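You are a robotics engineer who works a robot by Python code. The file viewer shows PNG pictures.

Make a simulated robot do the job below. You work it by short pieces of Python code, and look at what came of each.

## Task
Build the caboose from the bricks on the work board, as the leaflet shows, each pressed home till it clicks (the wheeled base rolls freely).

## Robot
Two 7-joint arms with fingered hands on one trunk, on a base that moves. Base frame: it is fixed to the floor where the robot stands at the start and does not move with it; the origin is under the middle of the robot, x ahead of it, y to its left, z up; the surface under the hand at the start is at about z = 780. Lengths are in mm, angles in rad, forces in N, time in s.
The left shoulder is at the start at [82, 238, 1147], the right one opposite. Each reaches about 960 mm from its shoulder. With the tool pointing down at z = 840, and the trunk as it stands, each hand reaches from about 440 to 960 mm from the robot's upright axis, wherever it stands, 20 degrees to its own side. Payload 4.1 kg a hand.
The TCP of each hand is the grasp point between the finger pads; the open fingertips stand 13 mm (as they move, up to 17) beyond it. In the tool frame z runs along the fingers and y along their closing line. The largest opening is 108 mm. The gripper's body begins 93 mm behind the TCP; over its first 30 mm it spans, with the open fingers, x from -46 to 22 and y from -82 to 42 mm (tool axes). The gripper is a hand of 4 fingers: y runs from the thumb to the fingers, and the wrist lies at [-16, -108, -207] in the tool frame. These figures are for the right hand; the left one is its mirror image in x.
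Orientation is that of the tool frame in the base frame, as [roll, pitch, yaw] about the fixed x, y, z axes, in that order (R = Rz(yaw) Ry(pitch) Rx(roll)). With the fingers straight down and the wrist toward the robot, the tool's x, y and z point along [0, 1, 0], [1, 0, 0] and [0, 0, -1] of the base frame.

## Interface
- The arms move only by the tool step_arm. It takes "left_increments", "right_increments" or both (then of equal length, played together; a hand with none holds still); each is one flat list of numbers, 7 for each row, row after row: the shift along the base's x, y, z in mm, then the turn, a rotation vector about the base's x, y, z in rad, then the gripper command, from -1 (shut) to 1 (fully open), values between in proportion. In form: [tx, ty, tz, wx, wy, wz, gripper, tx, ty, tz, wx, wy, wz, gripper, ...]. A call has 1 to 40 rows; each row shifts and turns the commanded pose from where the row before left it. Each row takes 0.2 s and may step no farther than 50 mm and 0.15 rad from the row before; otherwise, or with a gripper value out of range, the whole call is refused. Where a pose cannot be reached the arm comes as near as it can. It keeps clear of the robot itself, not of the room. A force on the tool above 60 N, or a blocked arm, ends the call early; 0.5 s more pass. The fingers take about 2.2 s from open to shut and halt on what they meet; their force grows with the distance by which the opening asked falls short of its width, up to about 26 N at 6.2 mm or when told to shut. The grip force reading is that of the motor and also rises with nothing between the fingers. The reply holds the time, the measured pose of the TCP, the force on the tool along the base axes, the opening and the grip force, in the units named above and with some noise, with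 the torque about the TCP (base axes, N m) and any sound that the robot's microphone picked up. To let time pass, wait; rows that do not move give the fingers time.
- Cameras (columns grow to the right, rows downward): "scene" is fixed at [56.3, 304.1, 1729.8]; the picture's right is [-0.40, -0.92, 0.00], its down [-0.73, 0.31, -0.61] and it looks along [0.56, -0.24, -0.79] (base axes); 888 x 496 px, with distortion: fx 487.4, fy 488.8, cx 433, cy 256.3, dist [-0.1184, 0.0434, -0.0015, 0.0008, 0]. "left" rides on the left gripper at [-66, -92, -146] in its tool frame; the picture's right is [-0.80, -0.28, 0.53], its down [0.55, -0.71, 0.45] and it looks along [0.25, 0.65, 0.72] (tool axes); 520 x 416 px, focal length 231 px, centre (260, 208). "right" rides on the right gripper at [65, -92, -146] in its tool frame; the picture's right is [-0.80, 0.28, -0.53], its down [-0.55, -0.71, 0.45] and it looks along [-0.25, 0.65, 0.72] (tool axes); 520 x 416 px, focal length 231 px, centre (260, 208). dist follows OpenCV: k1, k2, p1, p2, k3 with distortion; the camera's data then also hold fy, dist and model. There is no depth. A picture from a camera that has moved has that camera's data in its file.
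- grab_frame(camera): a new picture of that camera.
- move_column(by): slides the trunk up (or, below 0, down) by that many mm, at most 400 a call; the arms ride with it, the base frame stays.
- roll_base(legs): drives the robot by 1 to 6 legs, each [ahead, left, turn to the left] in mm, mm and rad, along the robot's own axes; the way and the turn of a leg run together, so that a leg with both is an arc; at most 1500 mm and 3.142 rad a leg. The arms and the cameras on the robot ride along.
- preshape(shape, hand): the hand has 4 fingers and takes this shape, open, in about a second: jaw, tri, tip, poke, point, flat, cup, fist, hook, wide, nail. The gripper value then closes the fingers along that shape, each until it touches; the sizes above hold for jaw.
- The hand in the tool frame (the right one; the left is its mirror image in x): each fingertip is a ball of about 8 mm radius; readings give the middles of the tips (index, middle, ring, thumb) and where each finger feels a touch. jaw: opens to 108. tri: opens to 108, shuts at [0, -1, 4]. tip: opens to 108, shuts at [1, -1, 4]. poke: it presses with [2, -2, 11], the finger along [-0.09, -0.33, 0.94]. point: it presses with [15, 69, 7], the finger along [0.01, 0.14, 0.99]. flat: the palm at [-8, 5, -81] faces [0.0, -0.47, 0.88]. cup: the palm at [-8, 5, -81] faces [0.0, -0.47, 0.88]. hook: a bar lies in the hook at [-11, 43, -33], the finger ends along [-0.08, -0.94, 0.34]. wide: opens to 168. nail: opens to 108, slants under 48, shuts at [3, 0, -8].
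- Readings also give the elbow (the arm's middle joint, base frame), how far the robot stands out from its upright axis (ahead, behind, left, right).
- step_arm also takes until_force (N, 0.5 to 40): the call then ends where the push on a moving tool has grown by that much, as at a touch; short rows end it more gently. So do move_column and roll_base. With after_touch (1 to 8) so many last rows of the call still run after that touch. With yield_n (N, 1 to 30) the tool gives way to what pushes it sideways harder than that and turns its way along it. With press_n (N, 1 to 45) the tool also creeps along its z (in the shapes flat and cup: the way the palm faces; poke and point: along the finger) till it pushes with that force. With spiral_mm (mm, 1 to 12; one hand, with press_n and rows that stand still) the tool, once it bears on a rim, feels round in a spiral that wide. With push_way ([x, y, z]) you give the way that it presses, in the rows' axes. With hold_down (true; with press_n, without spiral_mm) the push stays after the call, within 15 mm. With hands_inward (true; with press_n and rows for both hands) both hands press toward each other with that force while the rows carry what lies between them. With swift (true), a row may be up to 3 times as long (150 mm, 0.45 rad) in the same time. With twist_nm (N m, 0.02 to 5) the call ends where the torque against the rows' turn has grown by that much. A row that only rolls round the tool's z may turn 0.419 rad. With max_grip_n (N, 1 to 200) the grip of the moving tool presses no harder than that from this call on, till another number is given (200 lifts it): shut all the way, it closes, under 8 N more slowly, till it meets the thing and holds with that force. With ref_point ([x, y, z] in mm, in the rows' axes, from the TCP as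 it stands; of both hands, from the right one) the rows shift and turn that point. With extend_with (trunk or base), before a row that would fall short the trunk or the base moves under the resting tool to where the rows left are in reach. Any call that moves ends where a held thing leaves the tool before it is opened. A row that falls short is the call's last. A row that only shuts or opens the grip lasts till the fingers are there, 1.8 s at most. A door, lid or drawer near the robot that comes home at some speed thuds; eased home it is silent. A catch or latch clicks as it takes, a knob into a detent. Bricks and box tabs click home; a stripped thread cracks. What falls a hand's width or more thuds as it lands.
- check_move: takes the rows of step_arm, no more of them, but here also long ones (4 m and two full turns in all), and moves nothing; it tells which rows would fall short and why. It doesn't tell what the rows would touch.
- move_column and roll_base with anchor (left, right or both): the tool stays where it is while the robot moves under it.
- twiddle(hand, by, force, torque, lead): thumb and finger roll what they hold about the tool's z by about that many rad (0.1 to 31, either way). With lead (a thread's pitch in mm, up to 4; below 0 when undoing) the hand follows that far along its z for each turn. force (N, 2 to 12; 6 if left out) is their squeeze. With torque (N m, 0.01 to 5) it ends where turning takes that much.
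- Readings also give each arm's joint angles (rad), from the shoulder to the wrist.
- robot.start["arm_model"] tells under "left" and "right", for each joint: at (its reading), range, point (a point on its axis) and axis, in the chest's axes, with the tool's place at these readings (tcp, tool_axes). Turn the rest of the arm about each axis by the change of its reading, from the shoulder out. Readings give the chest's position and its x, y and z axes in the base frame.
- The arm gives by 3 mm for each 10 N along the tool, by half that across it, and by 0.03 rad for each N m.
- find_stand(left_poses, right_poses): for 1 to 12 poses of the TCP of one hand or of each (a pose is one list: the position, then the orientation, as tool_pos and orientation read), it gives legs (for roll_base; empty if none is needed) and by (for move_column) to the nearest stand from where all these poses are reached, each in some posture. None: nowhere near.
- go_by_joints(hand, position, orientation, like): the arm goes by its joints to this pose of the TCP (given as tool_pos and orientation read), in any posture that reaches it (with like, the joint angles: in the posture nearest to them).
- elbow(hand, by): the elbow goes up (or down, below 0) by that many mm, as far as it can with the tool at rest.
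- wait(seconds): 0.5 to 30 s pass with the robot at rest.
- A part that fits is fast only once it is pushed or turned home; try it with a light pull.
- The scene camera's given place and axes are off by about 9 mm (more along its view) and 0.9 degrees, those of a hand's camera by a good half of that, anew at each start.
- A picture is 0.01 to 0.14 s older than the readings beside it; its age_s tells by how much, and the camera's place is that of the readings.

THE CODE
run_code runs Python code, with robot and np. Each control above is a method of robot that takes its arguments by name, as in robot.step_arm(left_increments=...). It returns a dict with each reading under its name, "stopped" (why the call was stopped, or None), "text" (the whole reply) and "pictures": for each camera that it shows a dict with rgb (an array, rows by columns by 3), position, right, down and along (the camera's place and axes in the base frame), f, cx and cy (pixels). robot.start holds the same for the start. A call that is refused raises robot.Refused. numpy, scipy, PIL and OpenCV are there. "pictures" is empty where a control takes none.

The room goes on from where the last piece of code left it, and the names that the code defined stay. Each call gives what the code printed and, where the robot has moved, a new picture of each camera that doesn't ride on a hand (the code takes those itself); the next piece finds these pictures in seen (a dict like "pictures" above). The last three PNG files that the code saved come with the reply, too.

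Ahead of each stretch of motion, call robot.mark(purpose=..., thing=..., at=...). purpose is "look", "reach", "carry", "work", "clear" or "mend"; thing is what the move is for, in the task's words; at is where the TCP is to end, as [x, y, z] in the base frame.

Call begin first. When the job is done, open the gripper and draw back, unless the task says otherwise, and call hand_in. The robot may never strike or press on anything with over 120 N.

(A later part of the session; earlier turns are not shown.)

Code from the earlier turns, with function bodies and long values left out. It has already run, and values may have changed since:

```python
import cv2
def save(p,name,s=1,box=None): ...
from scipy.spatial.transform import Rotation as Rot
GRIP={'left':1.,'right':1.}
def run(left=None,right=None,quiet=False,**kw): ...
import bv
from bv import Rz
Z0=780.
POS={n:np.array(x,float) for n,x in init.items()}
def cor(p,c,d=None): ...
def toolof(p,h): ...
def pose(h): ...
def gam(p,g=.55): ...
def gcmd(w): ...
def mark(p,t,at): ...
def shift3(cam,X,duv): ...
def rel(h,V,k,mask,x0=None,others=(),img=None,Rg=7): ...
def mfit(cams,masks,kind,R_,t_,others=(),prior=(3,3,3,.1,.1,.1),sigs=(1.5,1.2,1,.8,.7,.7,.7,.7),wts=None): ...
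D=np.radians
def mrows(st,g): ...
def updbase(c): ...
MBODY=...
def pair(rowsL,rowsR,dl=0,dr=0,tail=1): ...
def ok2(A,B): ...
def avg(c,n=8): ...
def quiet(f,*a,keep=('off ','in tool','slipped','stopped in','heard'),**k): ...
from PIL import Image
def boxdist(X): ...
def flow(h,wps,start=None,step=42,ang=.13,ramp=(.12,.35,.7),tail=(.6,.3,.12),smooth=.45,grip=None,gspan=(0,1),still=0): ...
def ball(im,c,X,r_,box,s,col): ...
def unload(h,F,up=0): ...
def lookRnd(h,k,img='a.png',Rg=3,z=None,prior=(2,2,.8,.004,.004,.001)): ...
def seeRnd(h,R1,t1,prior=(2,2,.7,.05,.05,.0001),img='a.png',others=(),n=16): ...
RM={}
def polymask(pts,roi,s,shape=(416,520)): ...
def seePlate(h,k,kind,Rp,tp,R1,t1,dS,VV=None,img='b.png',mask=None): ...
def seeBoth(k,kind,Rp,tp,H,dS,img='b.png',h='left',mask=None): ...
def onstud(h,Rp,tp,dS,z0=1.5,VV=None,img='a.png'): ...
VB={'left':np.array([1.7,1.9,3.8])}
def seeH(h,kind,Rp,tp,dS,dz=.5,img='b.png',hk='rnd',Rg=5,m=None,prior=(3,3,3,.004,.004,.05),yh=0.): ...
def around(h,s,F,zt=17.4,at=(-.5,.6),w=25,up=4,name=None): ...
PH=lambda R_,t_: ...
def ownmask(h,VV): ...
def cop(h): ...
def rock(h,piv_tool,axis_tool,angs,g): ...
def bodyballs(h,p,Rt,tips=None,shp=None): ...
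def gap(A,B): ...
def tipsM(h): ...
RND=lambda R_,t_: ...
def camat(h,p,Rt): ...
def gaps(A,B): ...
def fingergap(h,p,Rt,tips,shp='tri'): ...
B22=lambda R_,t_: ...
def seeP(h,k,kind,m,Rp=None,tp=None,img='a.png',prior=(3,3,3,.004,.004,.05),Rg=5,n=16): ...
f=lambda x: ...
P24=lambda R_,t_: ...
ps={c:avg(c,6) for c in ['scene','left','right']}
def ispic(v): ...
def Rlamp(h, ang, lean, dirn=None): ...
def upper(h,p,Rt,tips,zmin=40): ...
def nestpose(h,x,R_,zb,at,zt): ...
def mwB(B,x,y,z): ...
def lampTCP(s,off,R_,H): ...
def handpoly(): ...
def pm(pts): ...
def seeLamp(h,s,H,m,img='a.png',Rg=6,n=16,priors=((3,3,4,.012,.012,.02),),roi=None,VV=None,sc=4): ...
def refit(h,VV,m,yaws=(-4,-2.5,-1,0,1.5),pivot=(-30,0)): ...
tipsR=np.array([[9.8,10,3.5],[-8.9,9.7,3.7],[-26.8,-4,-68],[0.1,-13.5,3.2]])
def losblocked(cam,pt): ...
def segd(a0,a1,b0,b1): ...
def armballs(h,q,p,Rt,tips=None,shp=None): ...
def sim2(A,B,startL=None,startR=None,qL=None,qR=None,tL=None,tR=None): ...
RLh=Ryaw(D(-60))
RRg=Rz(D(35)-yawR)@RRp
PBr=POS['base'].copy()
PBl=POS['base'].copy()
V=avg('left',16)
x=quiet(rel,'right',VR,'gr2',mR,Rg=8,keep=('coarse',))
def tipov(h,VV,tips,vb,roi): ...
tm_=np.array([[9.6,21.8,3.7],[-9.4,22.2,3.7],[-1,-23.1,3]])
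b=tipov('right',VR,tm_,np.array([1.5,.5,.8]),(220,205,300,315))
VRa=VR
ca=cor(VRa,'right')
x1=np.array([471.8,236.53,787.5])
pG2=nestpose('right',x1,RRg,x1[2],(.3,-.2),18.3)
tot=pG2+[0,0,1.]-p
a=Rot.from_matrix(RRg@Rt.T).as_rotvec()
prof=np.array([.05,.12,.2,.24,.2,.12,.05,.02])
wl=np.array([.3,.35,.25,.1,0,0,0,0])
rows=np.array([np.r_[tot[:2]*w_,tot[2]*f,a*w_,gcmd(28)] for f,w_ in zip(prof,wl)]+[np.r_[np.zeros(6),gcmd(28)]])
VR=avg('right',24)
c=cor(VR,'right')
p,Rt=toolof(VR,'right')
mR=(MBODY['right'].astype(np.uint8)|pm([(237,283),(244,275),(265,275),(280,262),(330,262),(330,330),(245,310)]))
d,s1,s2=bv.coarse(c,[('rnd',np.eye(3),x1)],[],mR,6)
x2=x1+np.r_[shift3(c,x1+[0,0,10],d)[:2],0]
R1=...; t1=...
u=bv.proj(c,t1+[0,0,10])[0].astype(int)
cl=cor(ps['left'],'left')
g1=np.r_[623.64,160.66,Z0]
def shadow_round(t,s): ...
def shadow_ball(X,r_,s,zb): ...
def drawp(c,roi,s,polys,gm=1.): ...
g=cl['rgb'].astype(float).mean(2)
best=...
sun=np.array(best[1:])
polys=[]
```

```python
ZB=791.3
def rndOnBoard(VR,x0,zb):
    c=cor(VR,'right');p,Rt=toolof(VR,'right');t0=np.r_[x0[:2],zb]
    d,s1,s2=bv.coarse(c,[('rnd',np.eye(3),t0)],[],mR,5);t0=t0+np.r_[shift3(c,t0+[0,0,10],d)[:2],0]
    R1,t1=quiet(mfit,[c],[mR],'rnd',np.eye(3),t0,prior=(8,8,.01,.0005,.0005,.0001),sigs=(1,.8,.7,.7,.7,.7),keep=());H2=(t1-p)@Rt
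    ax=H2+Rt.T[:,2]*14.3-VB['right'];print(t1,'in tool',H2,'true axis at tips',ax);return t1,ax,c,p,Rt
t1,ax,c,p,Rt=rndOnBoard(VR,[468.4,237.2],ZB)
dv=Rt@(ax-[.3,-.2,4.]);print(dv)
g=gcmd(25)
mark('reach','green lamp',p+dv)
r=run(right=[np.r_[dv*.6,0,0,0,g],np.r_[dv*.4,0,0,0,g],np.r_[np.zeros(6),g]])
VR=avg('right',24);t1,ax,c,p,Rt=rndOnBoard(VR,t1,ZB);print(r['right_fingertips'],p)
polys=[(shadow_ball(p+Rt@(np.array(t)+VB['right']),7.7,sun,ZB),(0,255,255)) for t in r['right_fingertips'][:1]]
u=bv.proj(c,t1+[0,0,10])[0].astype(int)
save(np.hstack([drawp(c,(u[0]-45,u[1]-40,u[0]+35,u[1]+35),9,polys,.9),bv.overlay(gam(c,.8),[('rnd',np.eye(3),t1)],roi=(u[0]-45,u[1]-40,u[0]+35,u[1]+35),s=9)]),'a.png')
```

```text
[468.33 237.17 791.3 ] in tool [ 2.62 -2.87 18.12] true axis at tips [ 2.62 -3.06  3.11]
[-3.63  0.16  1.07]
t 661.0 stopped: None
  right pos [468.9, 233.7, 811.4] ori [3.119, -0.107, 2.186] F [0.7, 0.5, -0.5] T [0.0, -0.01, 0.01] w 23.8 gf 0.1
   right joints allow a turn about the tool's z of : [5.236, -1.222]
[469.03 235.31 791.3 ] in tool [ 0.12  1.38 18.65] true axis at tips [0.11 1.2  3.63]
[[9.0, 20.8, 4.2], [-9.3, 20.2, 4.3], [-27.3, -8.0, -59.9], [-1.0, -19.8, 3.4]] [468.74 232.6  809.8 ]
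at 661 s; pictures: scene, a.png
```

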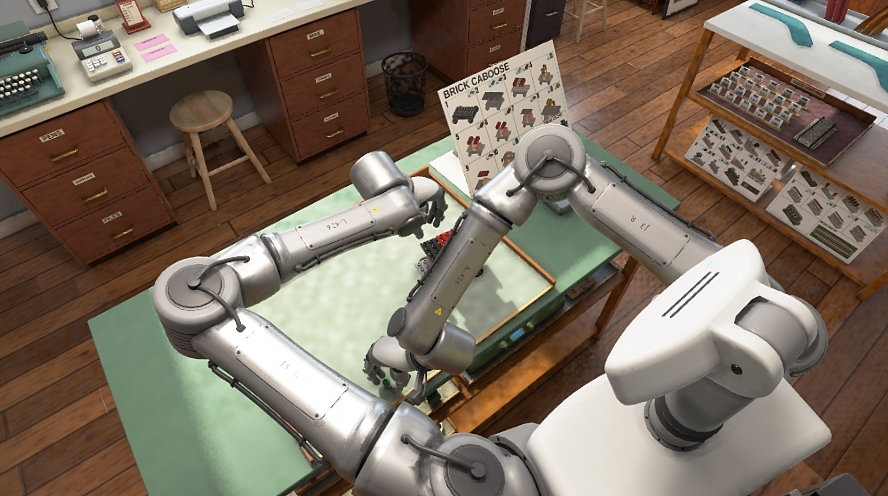

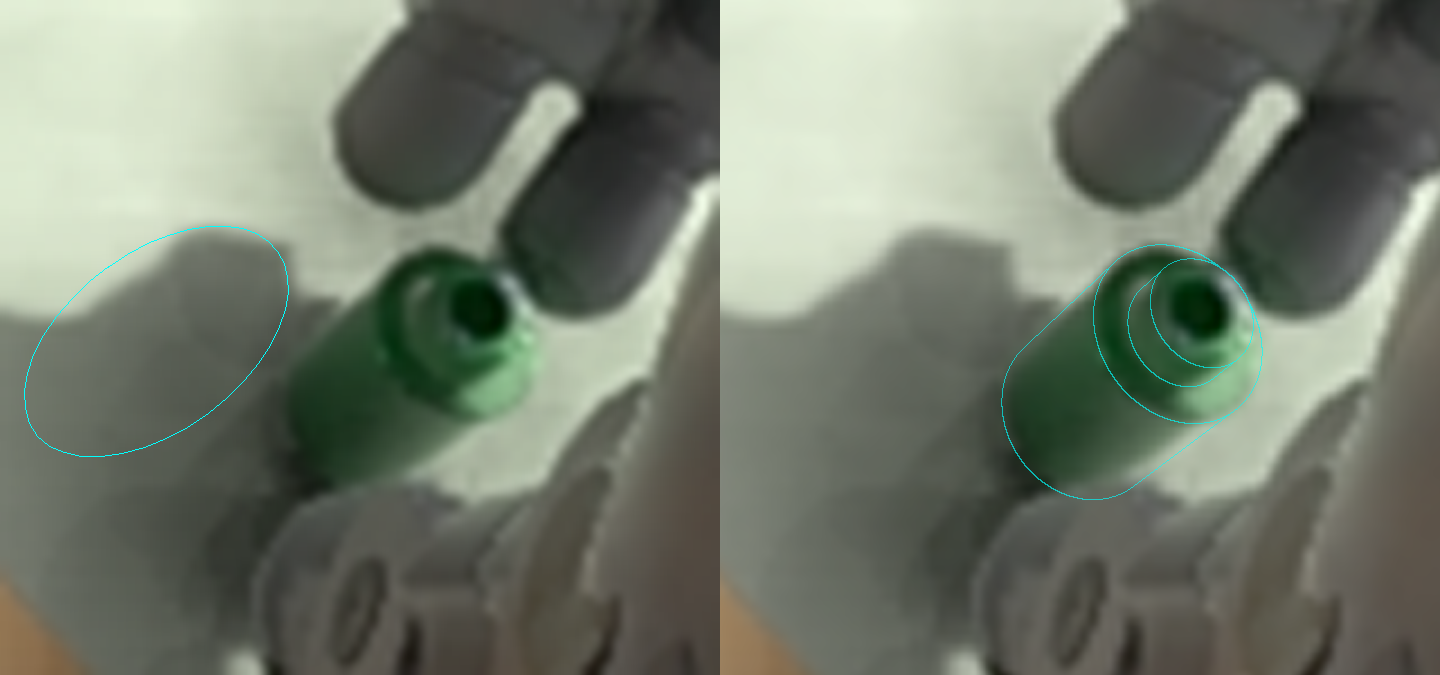

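```python
dv=Rt@[0,.7,0]+[0,0,.2]
r=run(right=[np.r_[dv,0,0,0,gcmd(20.5)],[0,0,0,0,0,0,-1],[0,0,0,0,0,0,-1]],max_grip_n=7)
print(r['right_fingertips'],r.get('right_touch'))
VRg=avg('right',30);c=cor(VRg,'right');p,Rt=toolof(VRg,'right')
roi=(222,225,292,295)
save(np.hstack([drawp(c,roi,10,[],.7),bv.overlay(gam(c,.7),[('rnd',np.eye(3),t1)],roi=roi,s=10)]),'a.png');print(p)
```

```text
t 662.7 stopped: None
  right pos [469.7, 234.4, 811.0] ori [3.119, -0.107, 2.186] F [-0.2, -0.8, 0.9] T [0.01, 0.02, -0.02] w 7.9 gf 5.5
   left_mean force : [-0.25, -0.02, 0.08]
   right_mean force : [0.43, -0.5, 0.45]
   right_touch : [[4.7, 7.8, 4.1], [-5.1, 7.8, 3.9], None, [1.0, -5.9, 3.4]]
   right joints allow a turn about the tool's z of : [5.236, -1.222]
[[10.0, 11.7, 5.4], [-8.8, 11.0, 4.0], [-27.5, -7.6, -61.8], [0.2, -13.1, 3.5]] [[4.7, 7.8, 4.1], [-5.1, 7.8, 3.9], None, [1.0, -5.9, 3.4]]
[468.8 232.9 810.8]
at 663 s; pictures: scene, a.png
```

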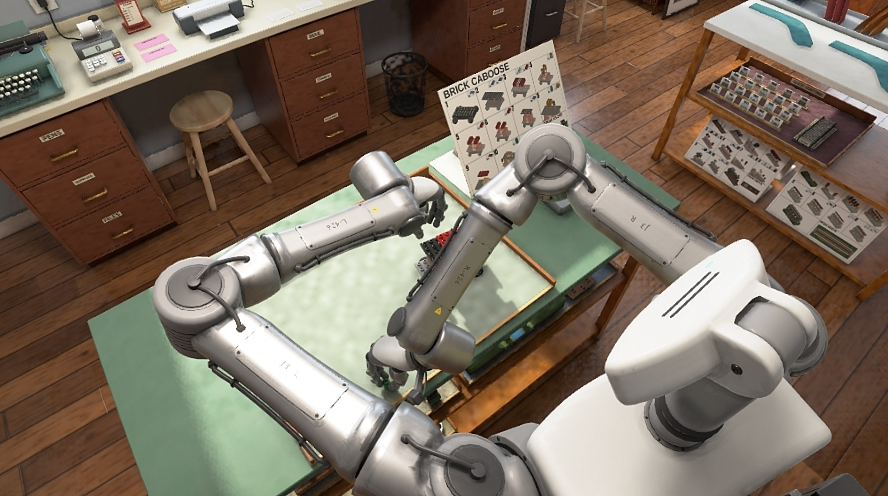

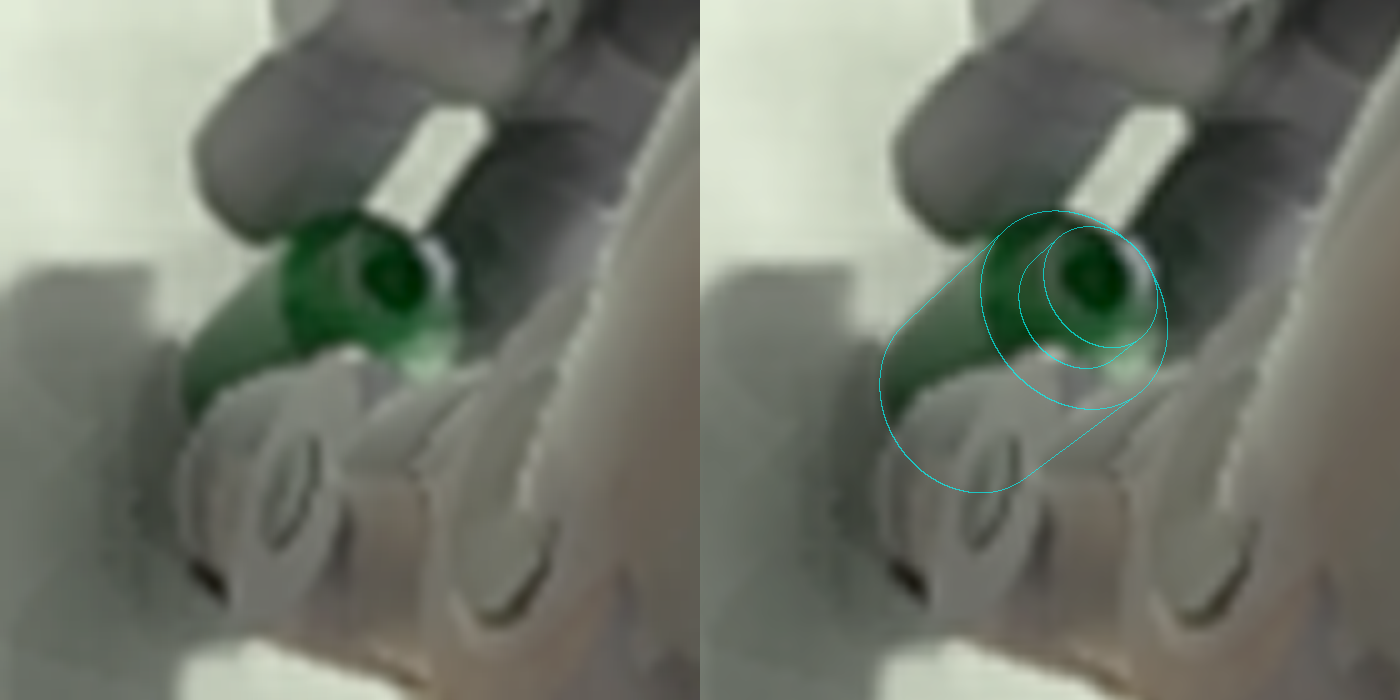

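```python
RM['right']=polymask([(165,400),(185,400),(225,372),(300,345),(350,335),(385,350),(425,375),(470,345),(480,280),(440,205),(360,185),(290,205),(250,245),(165,330)],roi,10)
for pr in ((2,2,.01,.0005,.0005,.0001),(2,2,.01,.05,.05,.0001)):
    R1,t2=quiet(mfit,[c],[RM['right']],'rnd',np.eye(3),np.r_[t1[:2],ZB+.5],prior=pr,sigs=(1,.8,.7,.7,.7,.7,.7,.7),keep=('mfit',));print('in tool',(t2-p)@Rt)
    if pr[3]<.01: HR=(Rt.T@R1,(t2-p)@Rt)
    else: HR2=(Rt.T@R1,(t2-p)@Rt)
save(bv.overlay(gam(c,.7),[('rnd',Rt@HR[0],p+Rt@HR[1])],roi=roi,s=10),'a.png')
POS['base']=PBr.copy();RRp=Rlamp('right',103,6);yawR=POS['base'][2]+D(103)
pa=lampTCP('lampR',(48,-45,30),RRp,HR)+[0,0,2];pb=lampTCP('lampR',(30,0,17),RRp,HR)+[0,0,2];pc=lampTCP('lampR',(12,0,11),RRp,HR)+[0,0,2]
B=flow('right',[(p+[0,-4,55],Rt),(np.array([510,20,900.]),Rz(D(24)-yawR)@RRp),(np.array([600,-125,890.]),RRp),(pa,RRp),(pb,RRp),(pc,RRp)],step=36,ramp=(.08,.2,.45,.75),tail=(.7,.45,.28,.14,.05),still=1)
pLhold=mwB(PBl,-12,0,107.7)-RLh@(np.array([0,0,3.5])+VB['left'])
A=flow('left',[(pLhold+[0,0,22],RLh),(pLhold+[0,0,7],RLh)],step=14,grip=gcmd(6),gspan=(0,.8))
A,B=pair(A,B,dl=len(B)-len(A)-1,tail=0);print(len(B))
tLs=np.array([[-9,9,4],[9,9,4],[27,-6,-65],[0,-10,3.]])
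sL,sR,qL,qR=sim2(A,B,tL=tLs,tR=tipsR);print(ok2(A,B))
pe=lampTCP('lampR',(0,0,0),RRp,HR);print('final gap',gap(bodyballs('left',pLhold,RLh,tLs,'tri'),bodyballs('right',pe,RRp,tipsR,'tri')),pLhold,pc)
```

```text
mfit d [-0.52  0.08 -0.   -0.   -0.   -0.  ] sd [0.16 0.12 0.01 0.03 0.03 0.01] sc [16] last 0.0
in tool [ 0.21  0.78 19.15]
  mfit d [-0.77 -0.24  0.   -2.06  0.9  -0.  ] sd [0.39 0.21 0.01 0.75 1.04 0.01] sc [14] last 0.54
in tool [ 0.09  0.39 19.13]
24
  arms gap [73, 73, 76, 80, 88, 92, 81, 76, 77, 85, 99, 98, 96, 102, 115, 118, 108, 89, 70, 54, 46, 41, 40, 40]
  to car L [40, 40, 40, 40, 40, 40, 40, 40, 40, 40, 40, 40, 40, 40, 39, 37, 34, 30, 27, 21, 14, 11, 9, 9]
  to car R [187, 188, 190, 192, 175, 149, 125, 108, 99, 97, 90, 76, 62, 51, 43, 35, 32, 29, 20, 12, 8, 6, 6, 6]
  worst ik 0.0 qL [ 1.51  0.89 -1.47  2.    1.29 -0.77  0.52] 0.51 qR [ 1.99  0.72 -2.29  1.72 -2.13  0.34 -1.47] 0.28
every row is in reach

final gap 29.674975873348394 [680.75   6.82 936.48] [711.95 -89.67 859.89]
at 663 s; pictures: scene, a.png
```

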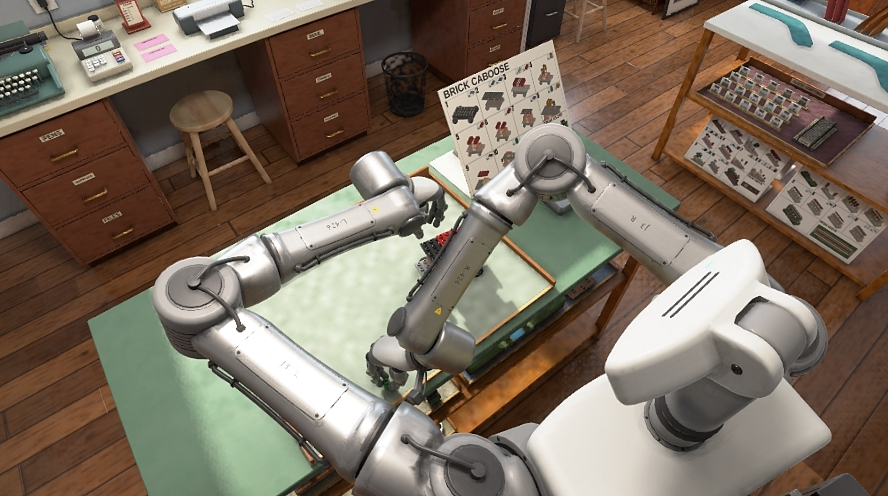

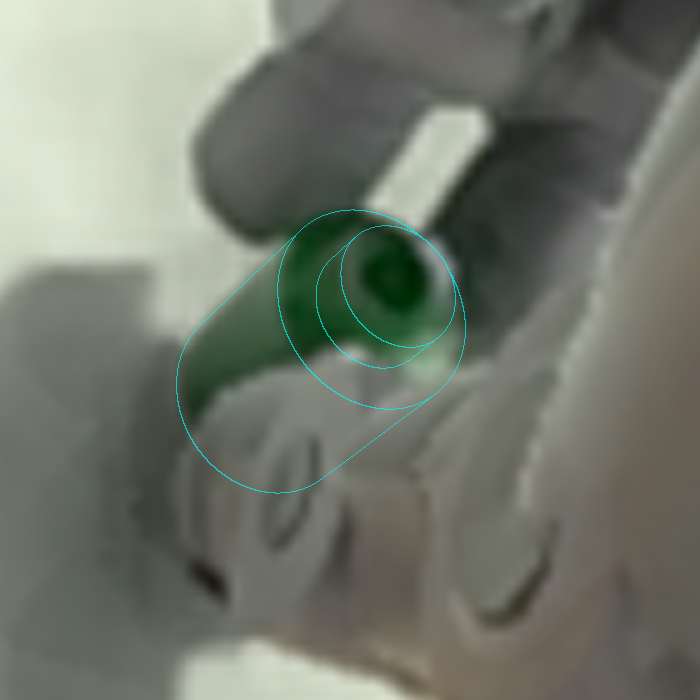

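```python
mark('carry','green lamp',pc)
r=run(left=A,right=B)
print(r['right_fingertips'],r.get('right_touch'),r['left_fingertips'])
VR=avg('right',24);V=avg('left',16)
save(gam(VR,.8),'a.png',2);save(gam(V,.8),'b.png',2)
save(np.hstack([drawp(cor(VRg,'right'),roi,10,[],.7),drawp(cor(VR,'right'),roi,10,[],.7)]),'c.png')
```

```text
t 668.8 stopped: None
  left pos [679.8, 4.2, 942.5] ori [-3.139, -0.002, 0.522] F [0.4, 0.0, -0.1] T [-0.03, 0.0, -0.01] w 5.7 gf 0.1
  right pos [713.3, -88.8, 861.5] ori [3.118, -0.103, 1.856] F [-0.1, 0.3, 0.0] T [0.0, 0.01, -0.01] w 7.1 gf 6.6
   right_touch : [[6.1, 7.3, 3.6], [-5.9, 7.2, 4.4], None, [1.0, -6.3, 3.4]]
   left joints allow a turn about the tool's z of : [2.793, -1.396]
   right joints allow a turn about the tool's z of : [1.047, -2.269]
[[9.5, 11.4, 4.6], [-10.1, 11.5, 4.3], [-27.1, -5.7, -71.0], [0.0, -12.4, 2.5]] [[6.1, 7.3, 3.6], [-5.9, 7.2, 4.4], None, [1.0, -6.3, 3.4]] [[-8.3, 9.4, 3.7], [9.5, 11.1, 3.9], [27.3, -8.1, -59.4], [0.0, -11.4, 2.1]]
at 669 s; pictures: scene, a.png, b.png, c.png
```

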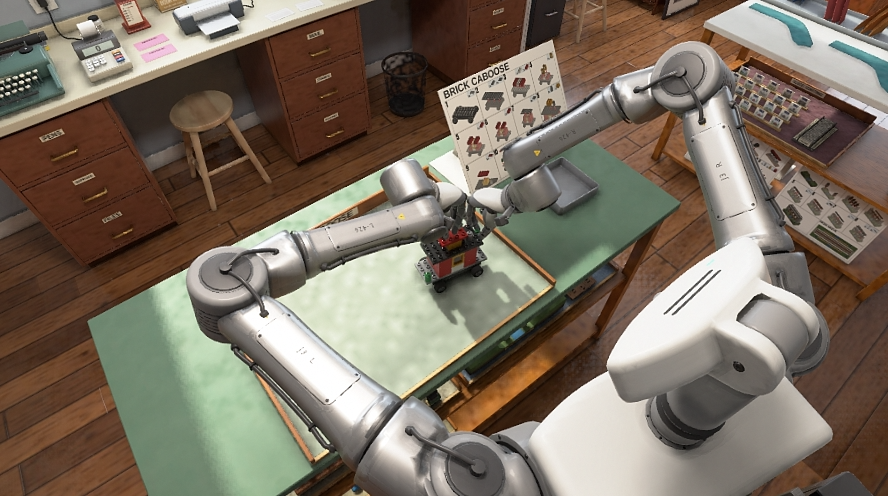

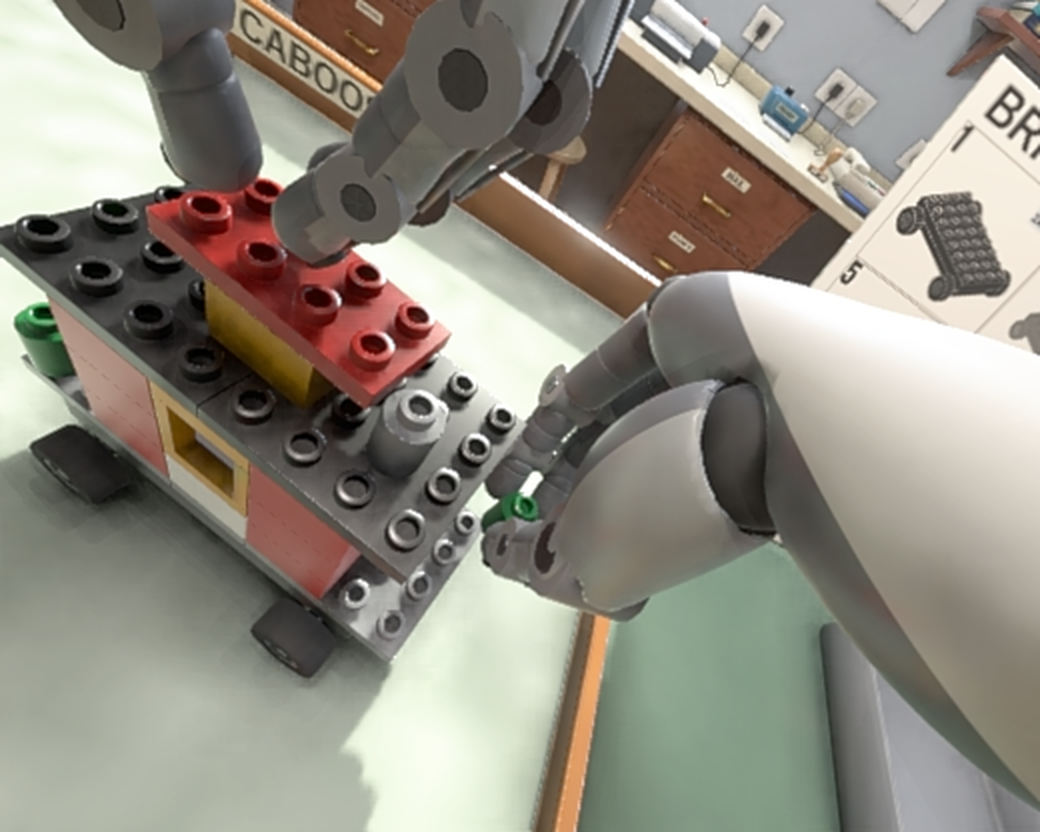

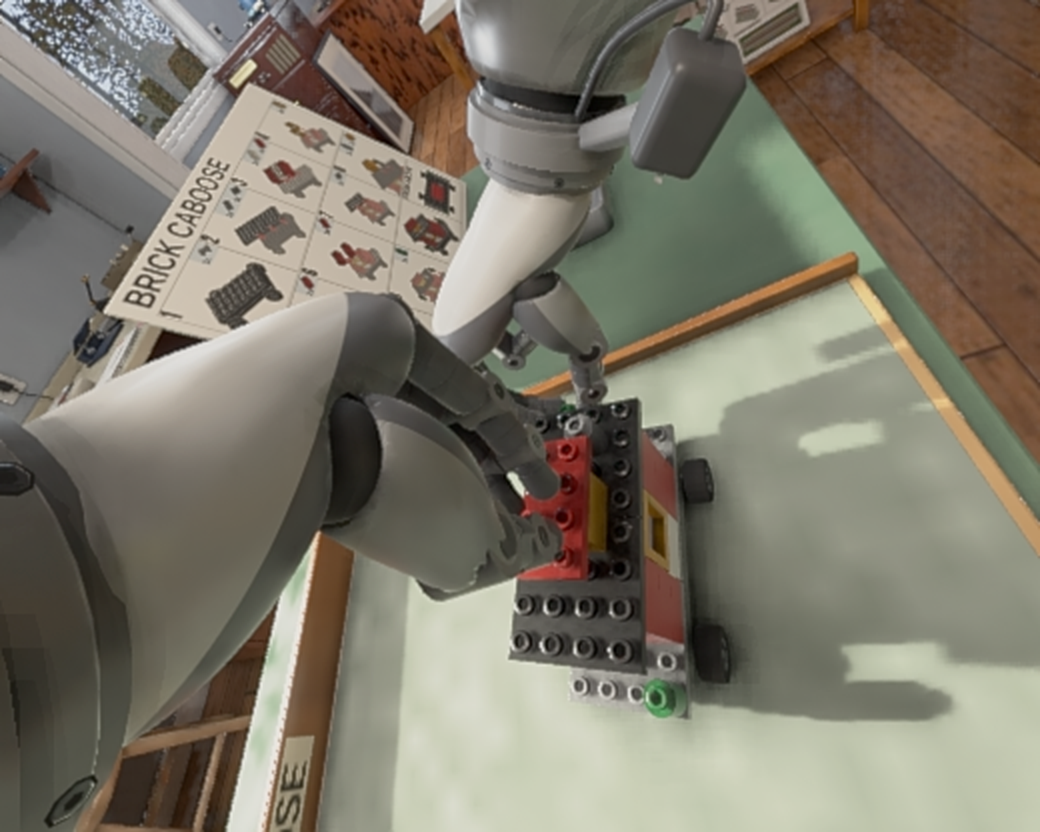

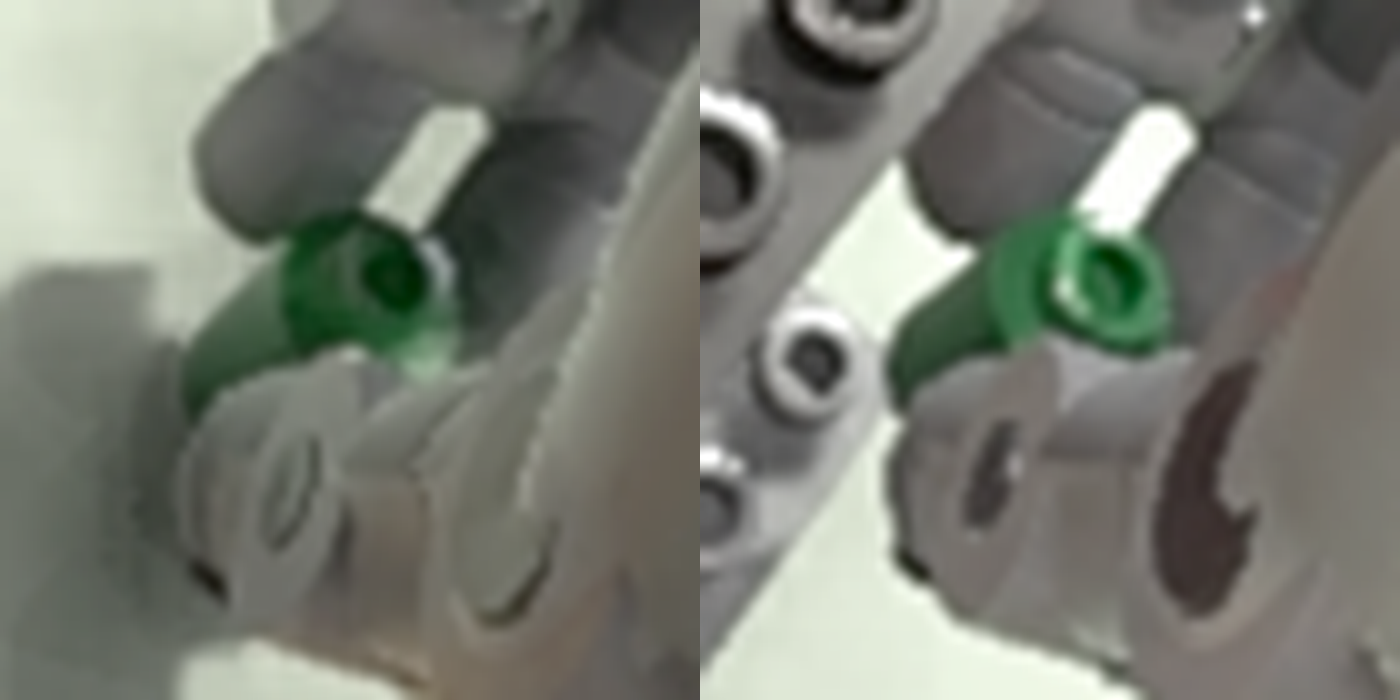

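```python
mark('work','caboose (hold the car down)',pLhold)
g=GRIP['left']
r=run(left=[[0,0,-2.5,0,0,0,g],[0,0,-1.5,0,0,0,g]]+[[0,0,0,0,0,0,g]]*5,press_n=4,push_way=[0,0,-1],hold_down=True)
VR=avg('right',30);c=cor(VR,'right');p,Rt=toolof(VR,'right')
RM['right']=polymask([(175,400),(195,398),(230,372),(300,347),(350,335),(400,345),(440,358),(485,345),(490,280),(450,205),(370,185),(295,205),(255,245),(175,330)],roi,10)
for pr in ((2,2,.01,.0005,.0005,.0001),(2,2,.01,.05,.05,.0001)):
    R1,t2=quiet(mfit,[c],[RM['right']],'rnd',Rt@HR[0],p+Rt@HR[1],prior=pr,sigs=(1,.8)+(.7,)*10,keep=('mfit',));print('in tool',(t2-p)@Rt)
    if pr[3]<.01: HRa=(Rt.T@R1,(t2-p)@Rt)
    else: HRb=(Rt.T@R1,(t2-p)@Rt)
mRc=(MBODY['right'].astype(np.uint8)|pm([(325,150),(275,180),(268,190),(262,215),(243,238),(244,249),(240,258),(240,280),(246,290),(300,312),(330,312)])|pm([(20,0),(20,20),(70,42),(78,92),(110,100),(133,92),(135,118),(150,135),(178,135),(182,124),(225,115),(300,75),(320,0)]))
res=seeLamp('right','lampR',HRb,mRc,Rg=8,VV=VR,roi=(0,70,300,350),sc=3)
save(np.hstack([bv.overlay(gam(c,.7),[('rnd',Rt@H_[0],p+Rt@H_[1])],roi=roi,s=10) for H_ in (HRa,HRb)]),'c.png')
```

```text
t 670.7 stopped: None
  left pos [679.8, 3.3, 936.7] ori [-3.14, -0.002, 0.522] F [-1.3, -0.6, 3.4] T [0.03, 0.06, 0.01] w 7.4 gf 0.1
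   left_mean force : [-0.15, 0.0, 4.14]
   left_still pressing with : 4
   left_touch : [None, [11.3, 8.7, 13.4], None, [-2.7, -14.7, 12.8]]
   right_mean force : [-0.13, 0.12, 0.06]
   right_touch : [[6.3, 8.2, 4.1], [-6.0, 6.5, 4.4], None, [0.8, -5.8, 2.7]]
   left joints allow a turn about the tool's z of : [2.618, -1.396]
  mfit d [1.08 0.03 0.   0.   0.   0.  ] sd [0.18 0.1  0.01 0.03 0.03 0.01] sc [26] last 0.01
in tool [-0.06  1.83 19.15]
  mfit d [0.71 0.33 0.   2.49 1.86 0.  ] sd [0.21 0.09 0.01 0.36 0.59 0.01] sc [16] last 0.09
in tool [ 0.33  1.55 19.18]
  tie right [ 0.23 -1.77  1.09 -0.07  0.05  0.04] sc 11 coarse [3. 1.] 0.44/0.15
  lamp-seat (model) [ 9.61  2.25 12.24] tilt [-1.6  2.5]
at 671 s; pictures: scene, a.png, b.png, c.png
```

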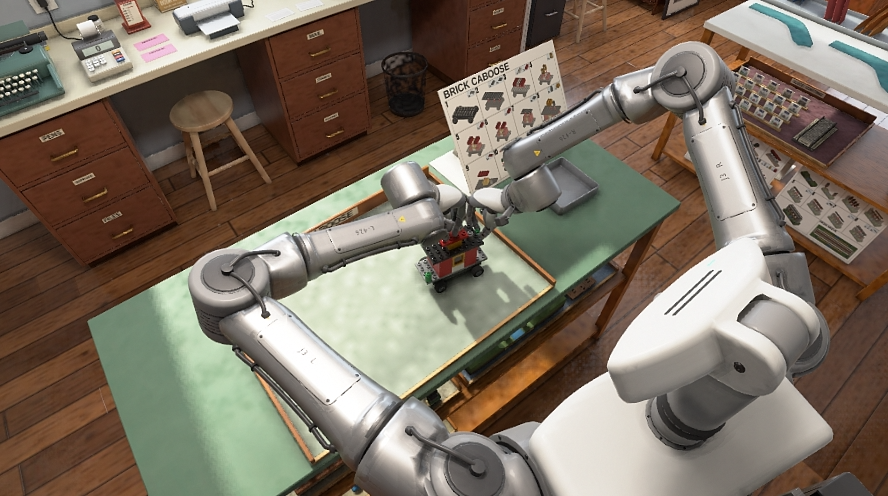

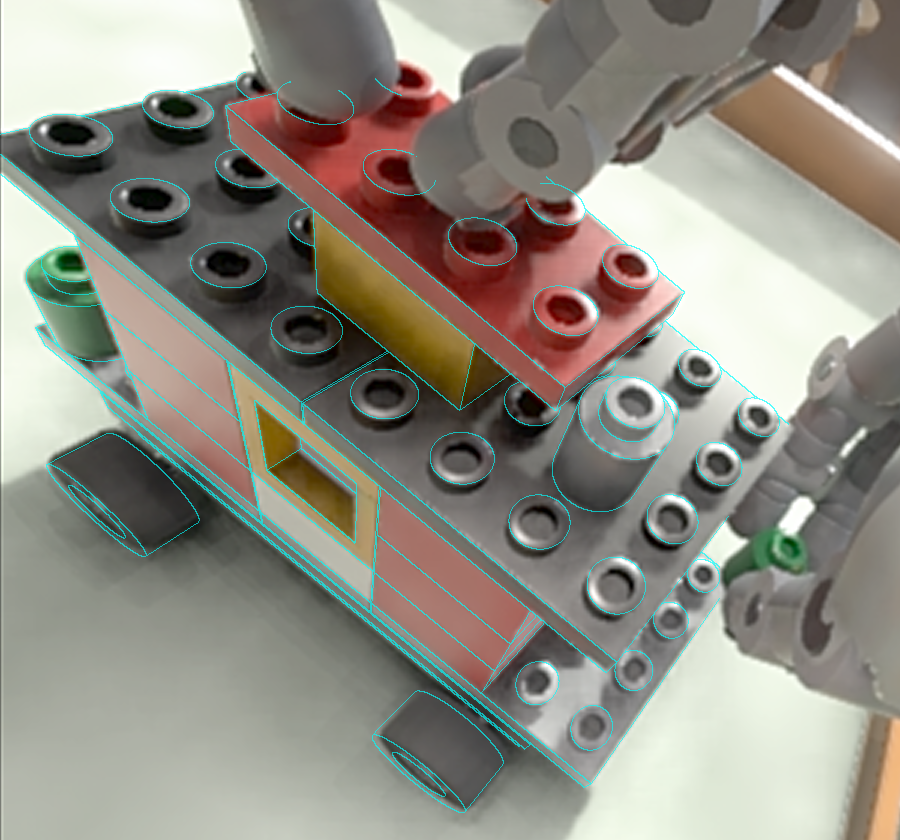

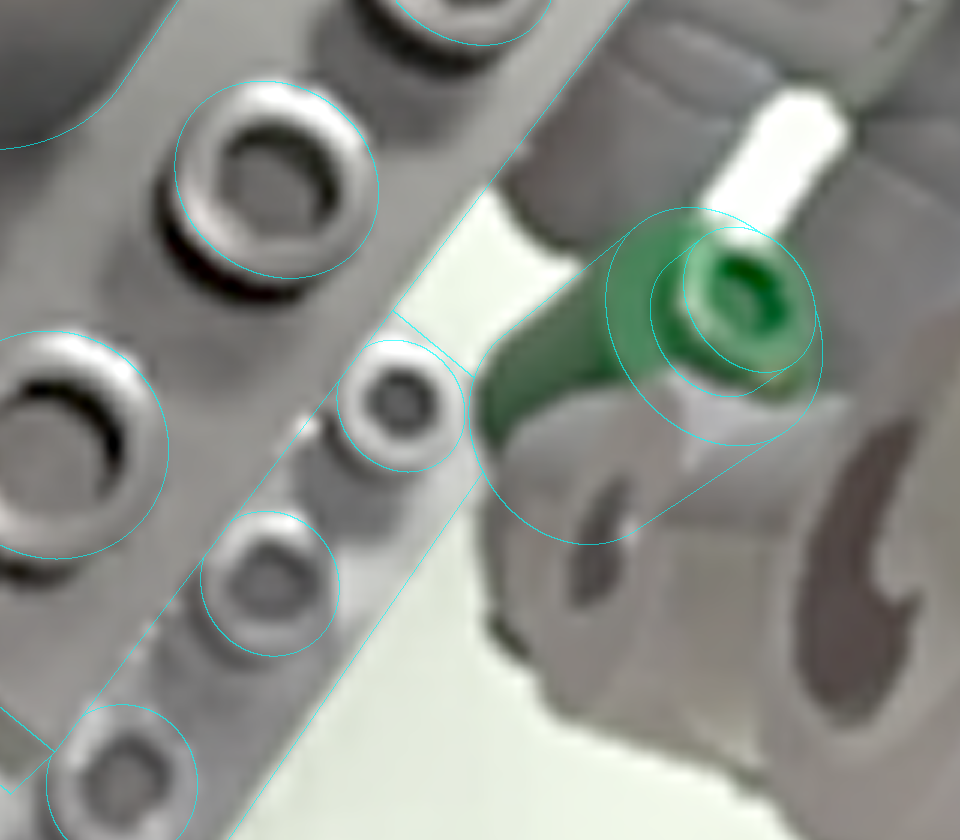

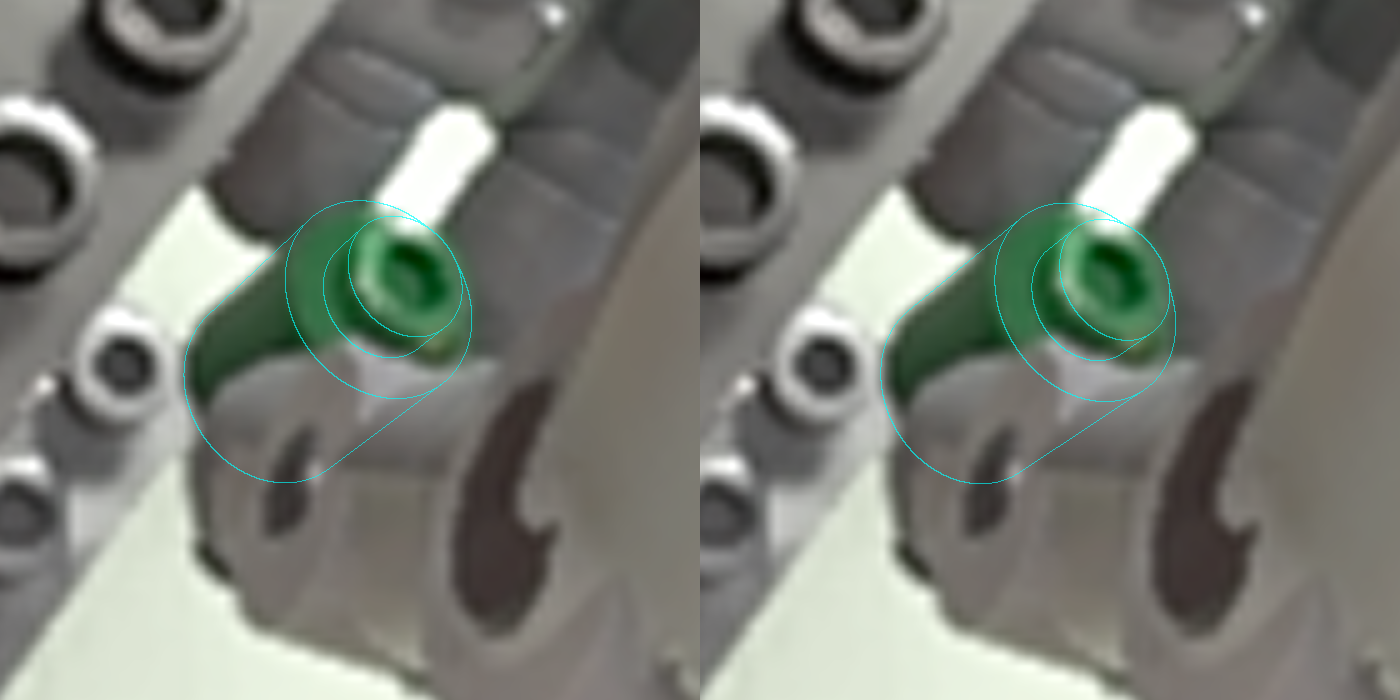

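```python
HR=(HR[0],np.array([0.,1.45,19.15]))
updbase(res[0][1]);d=res[0][0]+[.34,-.03,0]
mark('carry','green lamp',lampTCP('lampR',(0,0,0),RRp,HR))
tot=np.array([-d[0],-d[1],6.6-d[2]]);wl=np.array([.2,.36,.3,.14,0]);wz=np.array([.08,.2,.3,.27,.15])
r=run(right=mrows([[tot[0]*a,tot[1]*a,tot[2]*b] for a,b in zip(wl,wz)]+[[0,0,0]],-1))
print(r['left_wrist_force'])
res=seeLamp('right','lampR',HR,mRc,Rg=4,roi=(0,70,300,350),sc=3,n=24)
```

```text
base [683.85  -6.98] -86.5
t 672.4 stopped: None
  right pos [709.4, -78.1, 854.6] ori [3.118, -0.103, 1.856] F [0.7, 0.4, -0.8] T [0.0, 0.02, 0.03] w 8.0 gf 7.3
   left_still pressing with : 4
   left_touch : [None, None, None, [-2.9, -15.1, 13.6]]
   right_touch : [[6.1, 8.0, 4.1], [-6.4, 6.6, 4.8], None, [0.9, -6.1, 2.9]]
   right joints allow a turn about the tool's z of : [1.047, -2.269]
[-0.9, -0.1, 5.0]
  tie right [ 0.29  0.27  0.47 -0.04  0.04 -0.08] sc 10 coarse [ 0. -1.] 0.45/0.15
  lamp-seat (model) [ 0.01 -0.54  5.95] tilt [ 0.1 -0.1]
at 672 s; pictures: scene, a.png, b.png
```

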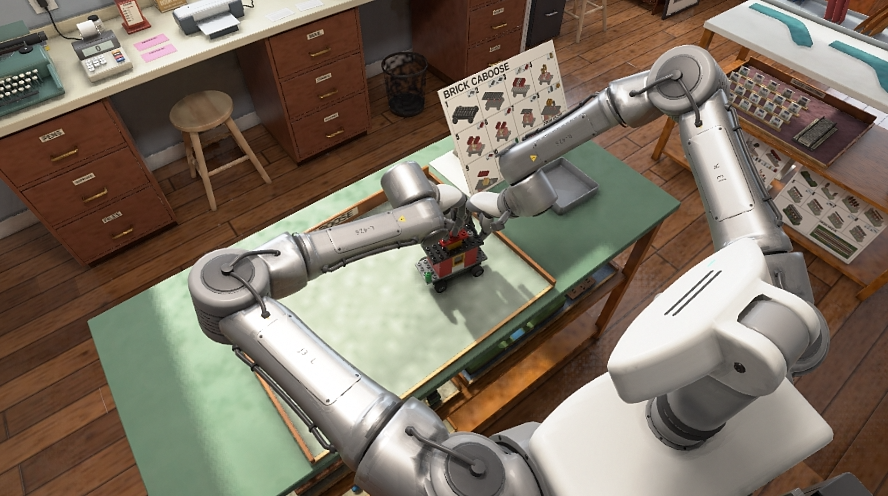

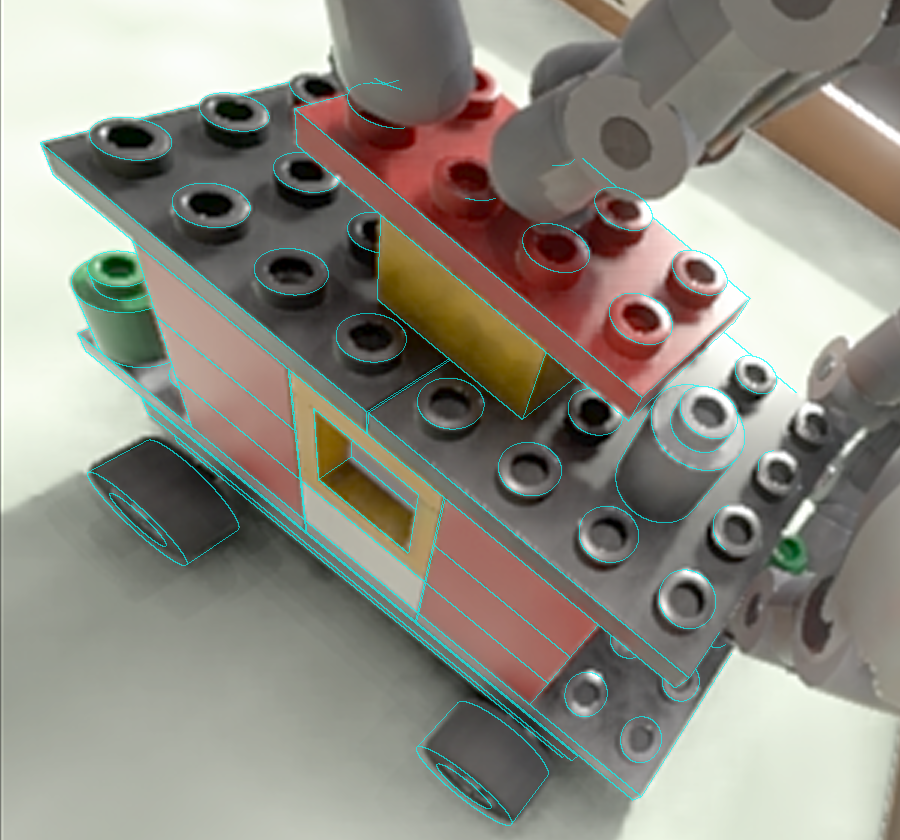

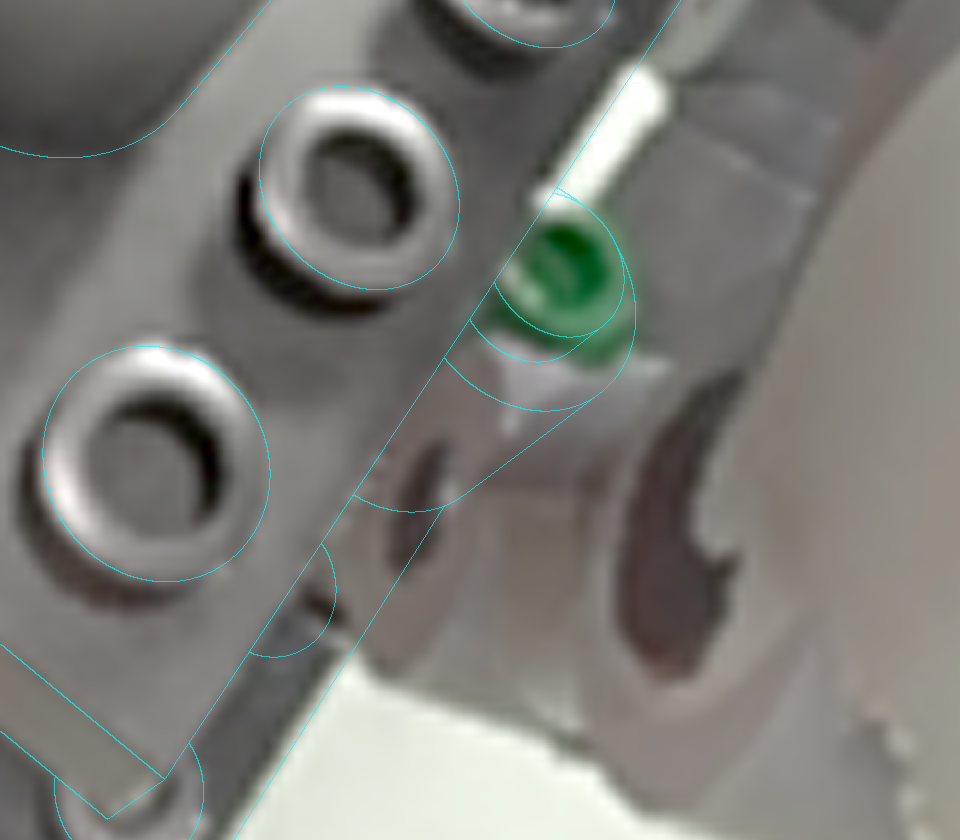

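```python
updbase(res[0][1])
mark('work','green lamp (press home)',lampTCP('lampR',(0,0,0),RRp,HR))
r=run(right=mrows([[0,.5,-1.0],[0,0,-1.2],[0,0,-1.0],[0,0,-.6]],-1),until_force=2)
print(r['left_wrist_force'])
res=seeLamp('right','lampR',HR,mRc,Rg=4,roi=(0,70,300,350),sc=3,n=24)
```

```text
base [684.14  -6.71] -86.6
t 673.7 stopped: stopped in row 4 (right hand): the force on the tool changed by as much as was asked; the commanded pose now lies on the row's line, as far along as the tool got
  right pos [710.3, -77.2, 854.1] ori [3.118, -0.103, 1.856] F [0.1, -0.1, 0.1] T [0.04, -0.01, 0.0] w 8.7 gf 7.0
   left_still pressing with : 4
   left_touch : [None, None, None, [-3.0, -15.5, 12.4]]
   right_touch : [[5.9, 6.0, 3.9], [-6.5, 6.6, 4.5], None, [1.1, -5.7, 3.1]]
   right joints allow a turn about the tool's z of : [1.047, -2.269]
   stopped in row 4 (right hand) : the force on the tool changed by as much as was asked; the commanded pose now lies on the row's line, as far along as the tool got
[-1.2, -0.2, 2.8]
  tie right [-1.39  0.46  1.01 -0.02  0.04 -0.03] sc 10 coarse [-2.  0.] 0.29/0.15
  lamp-seat (model) [0.2  0.37 4.73] tilt [ 0.1 -0.1]
at 674 s; pictures: scene, a.png, b.png
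```

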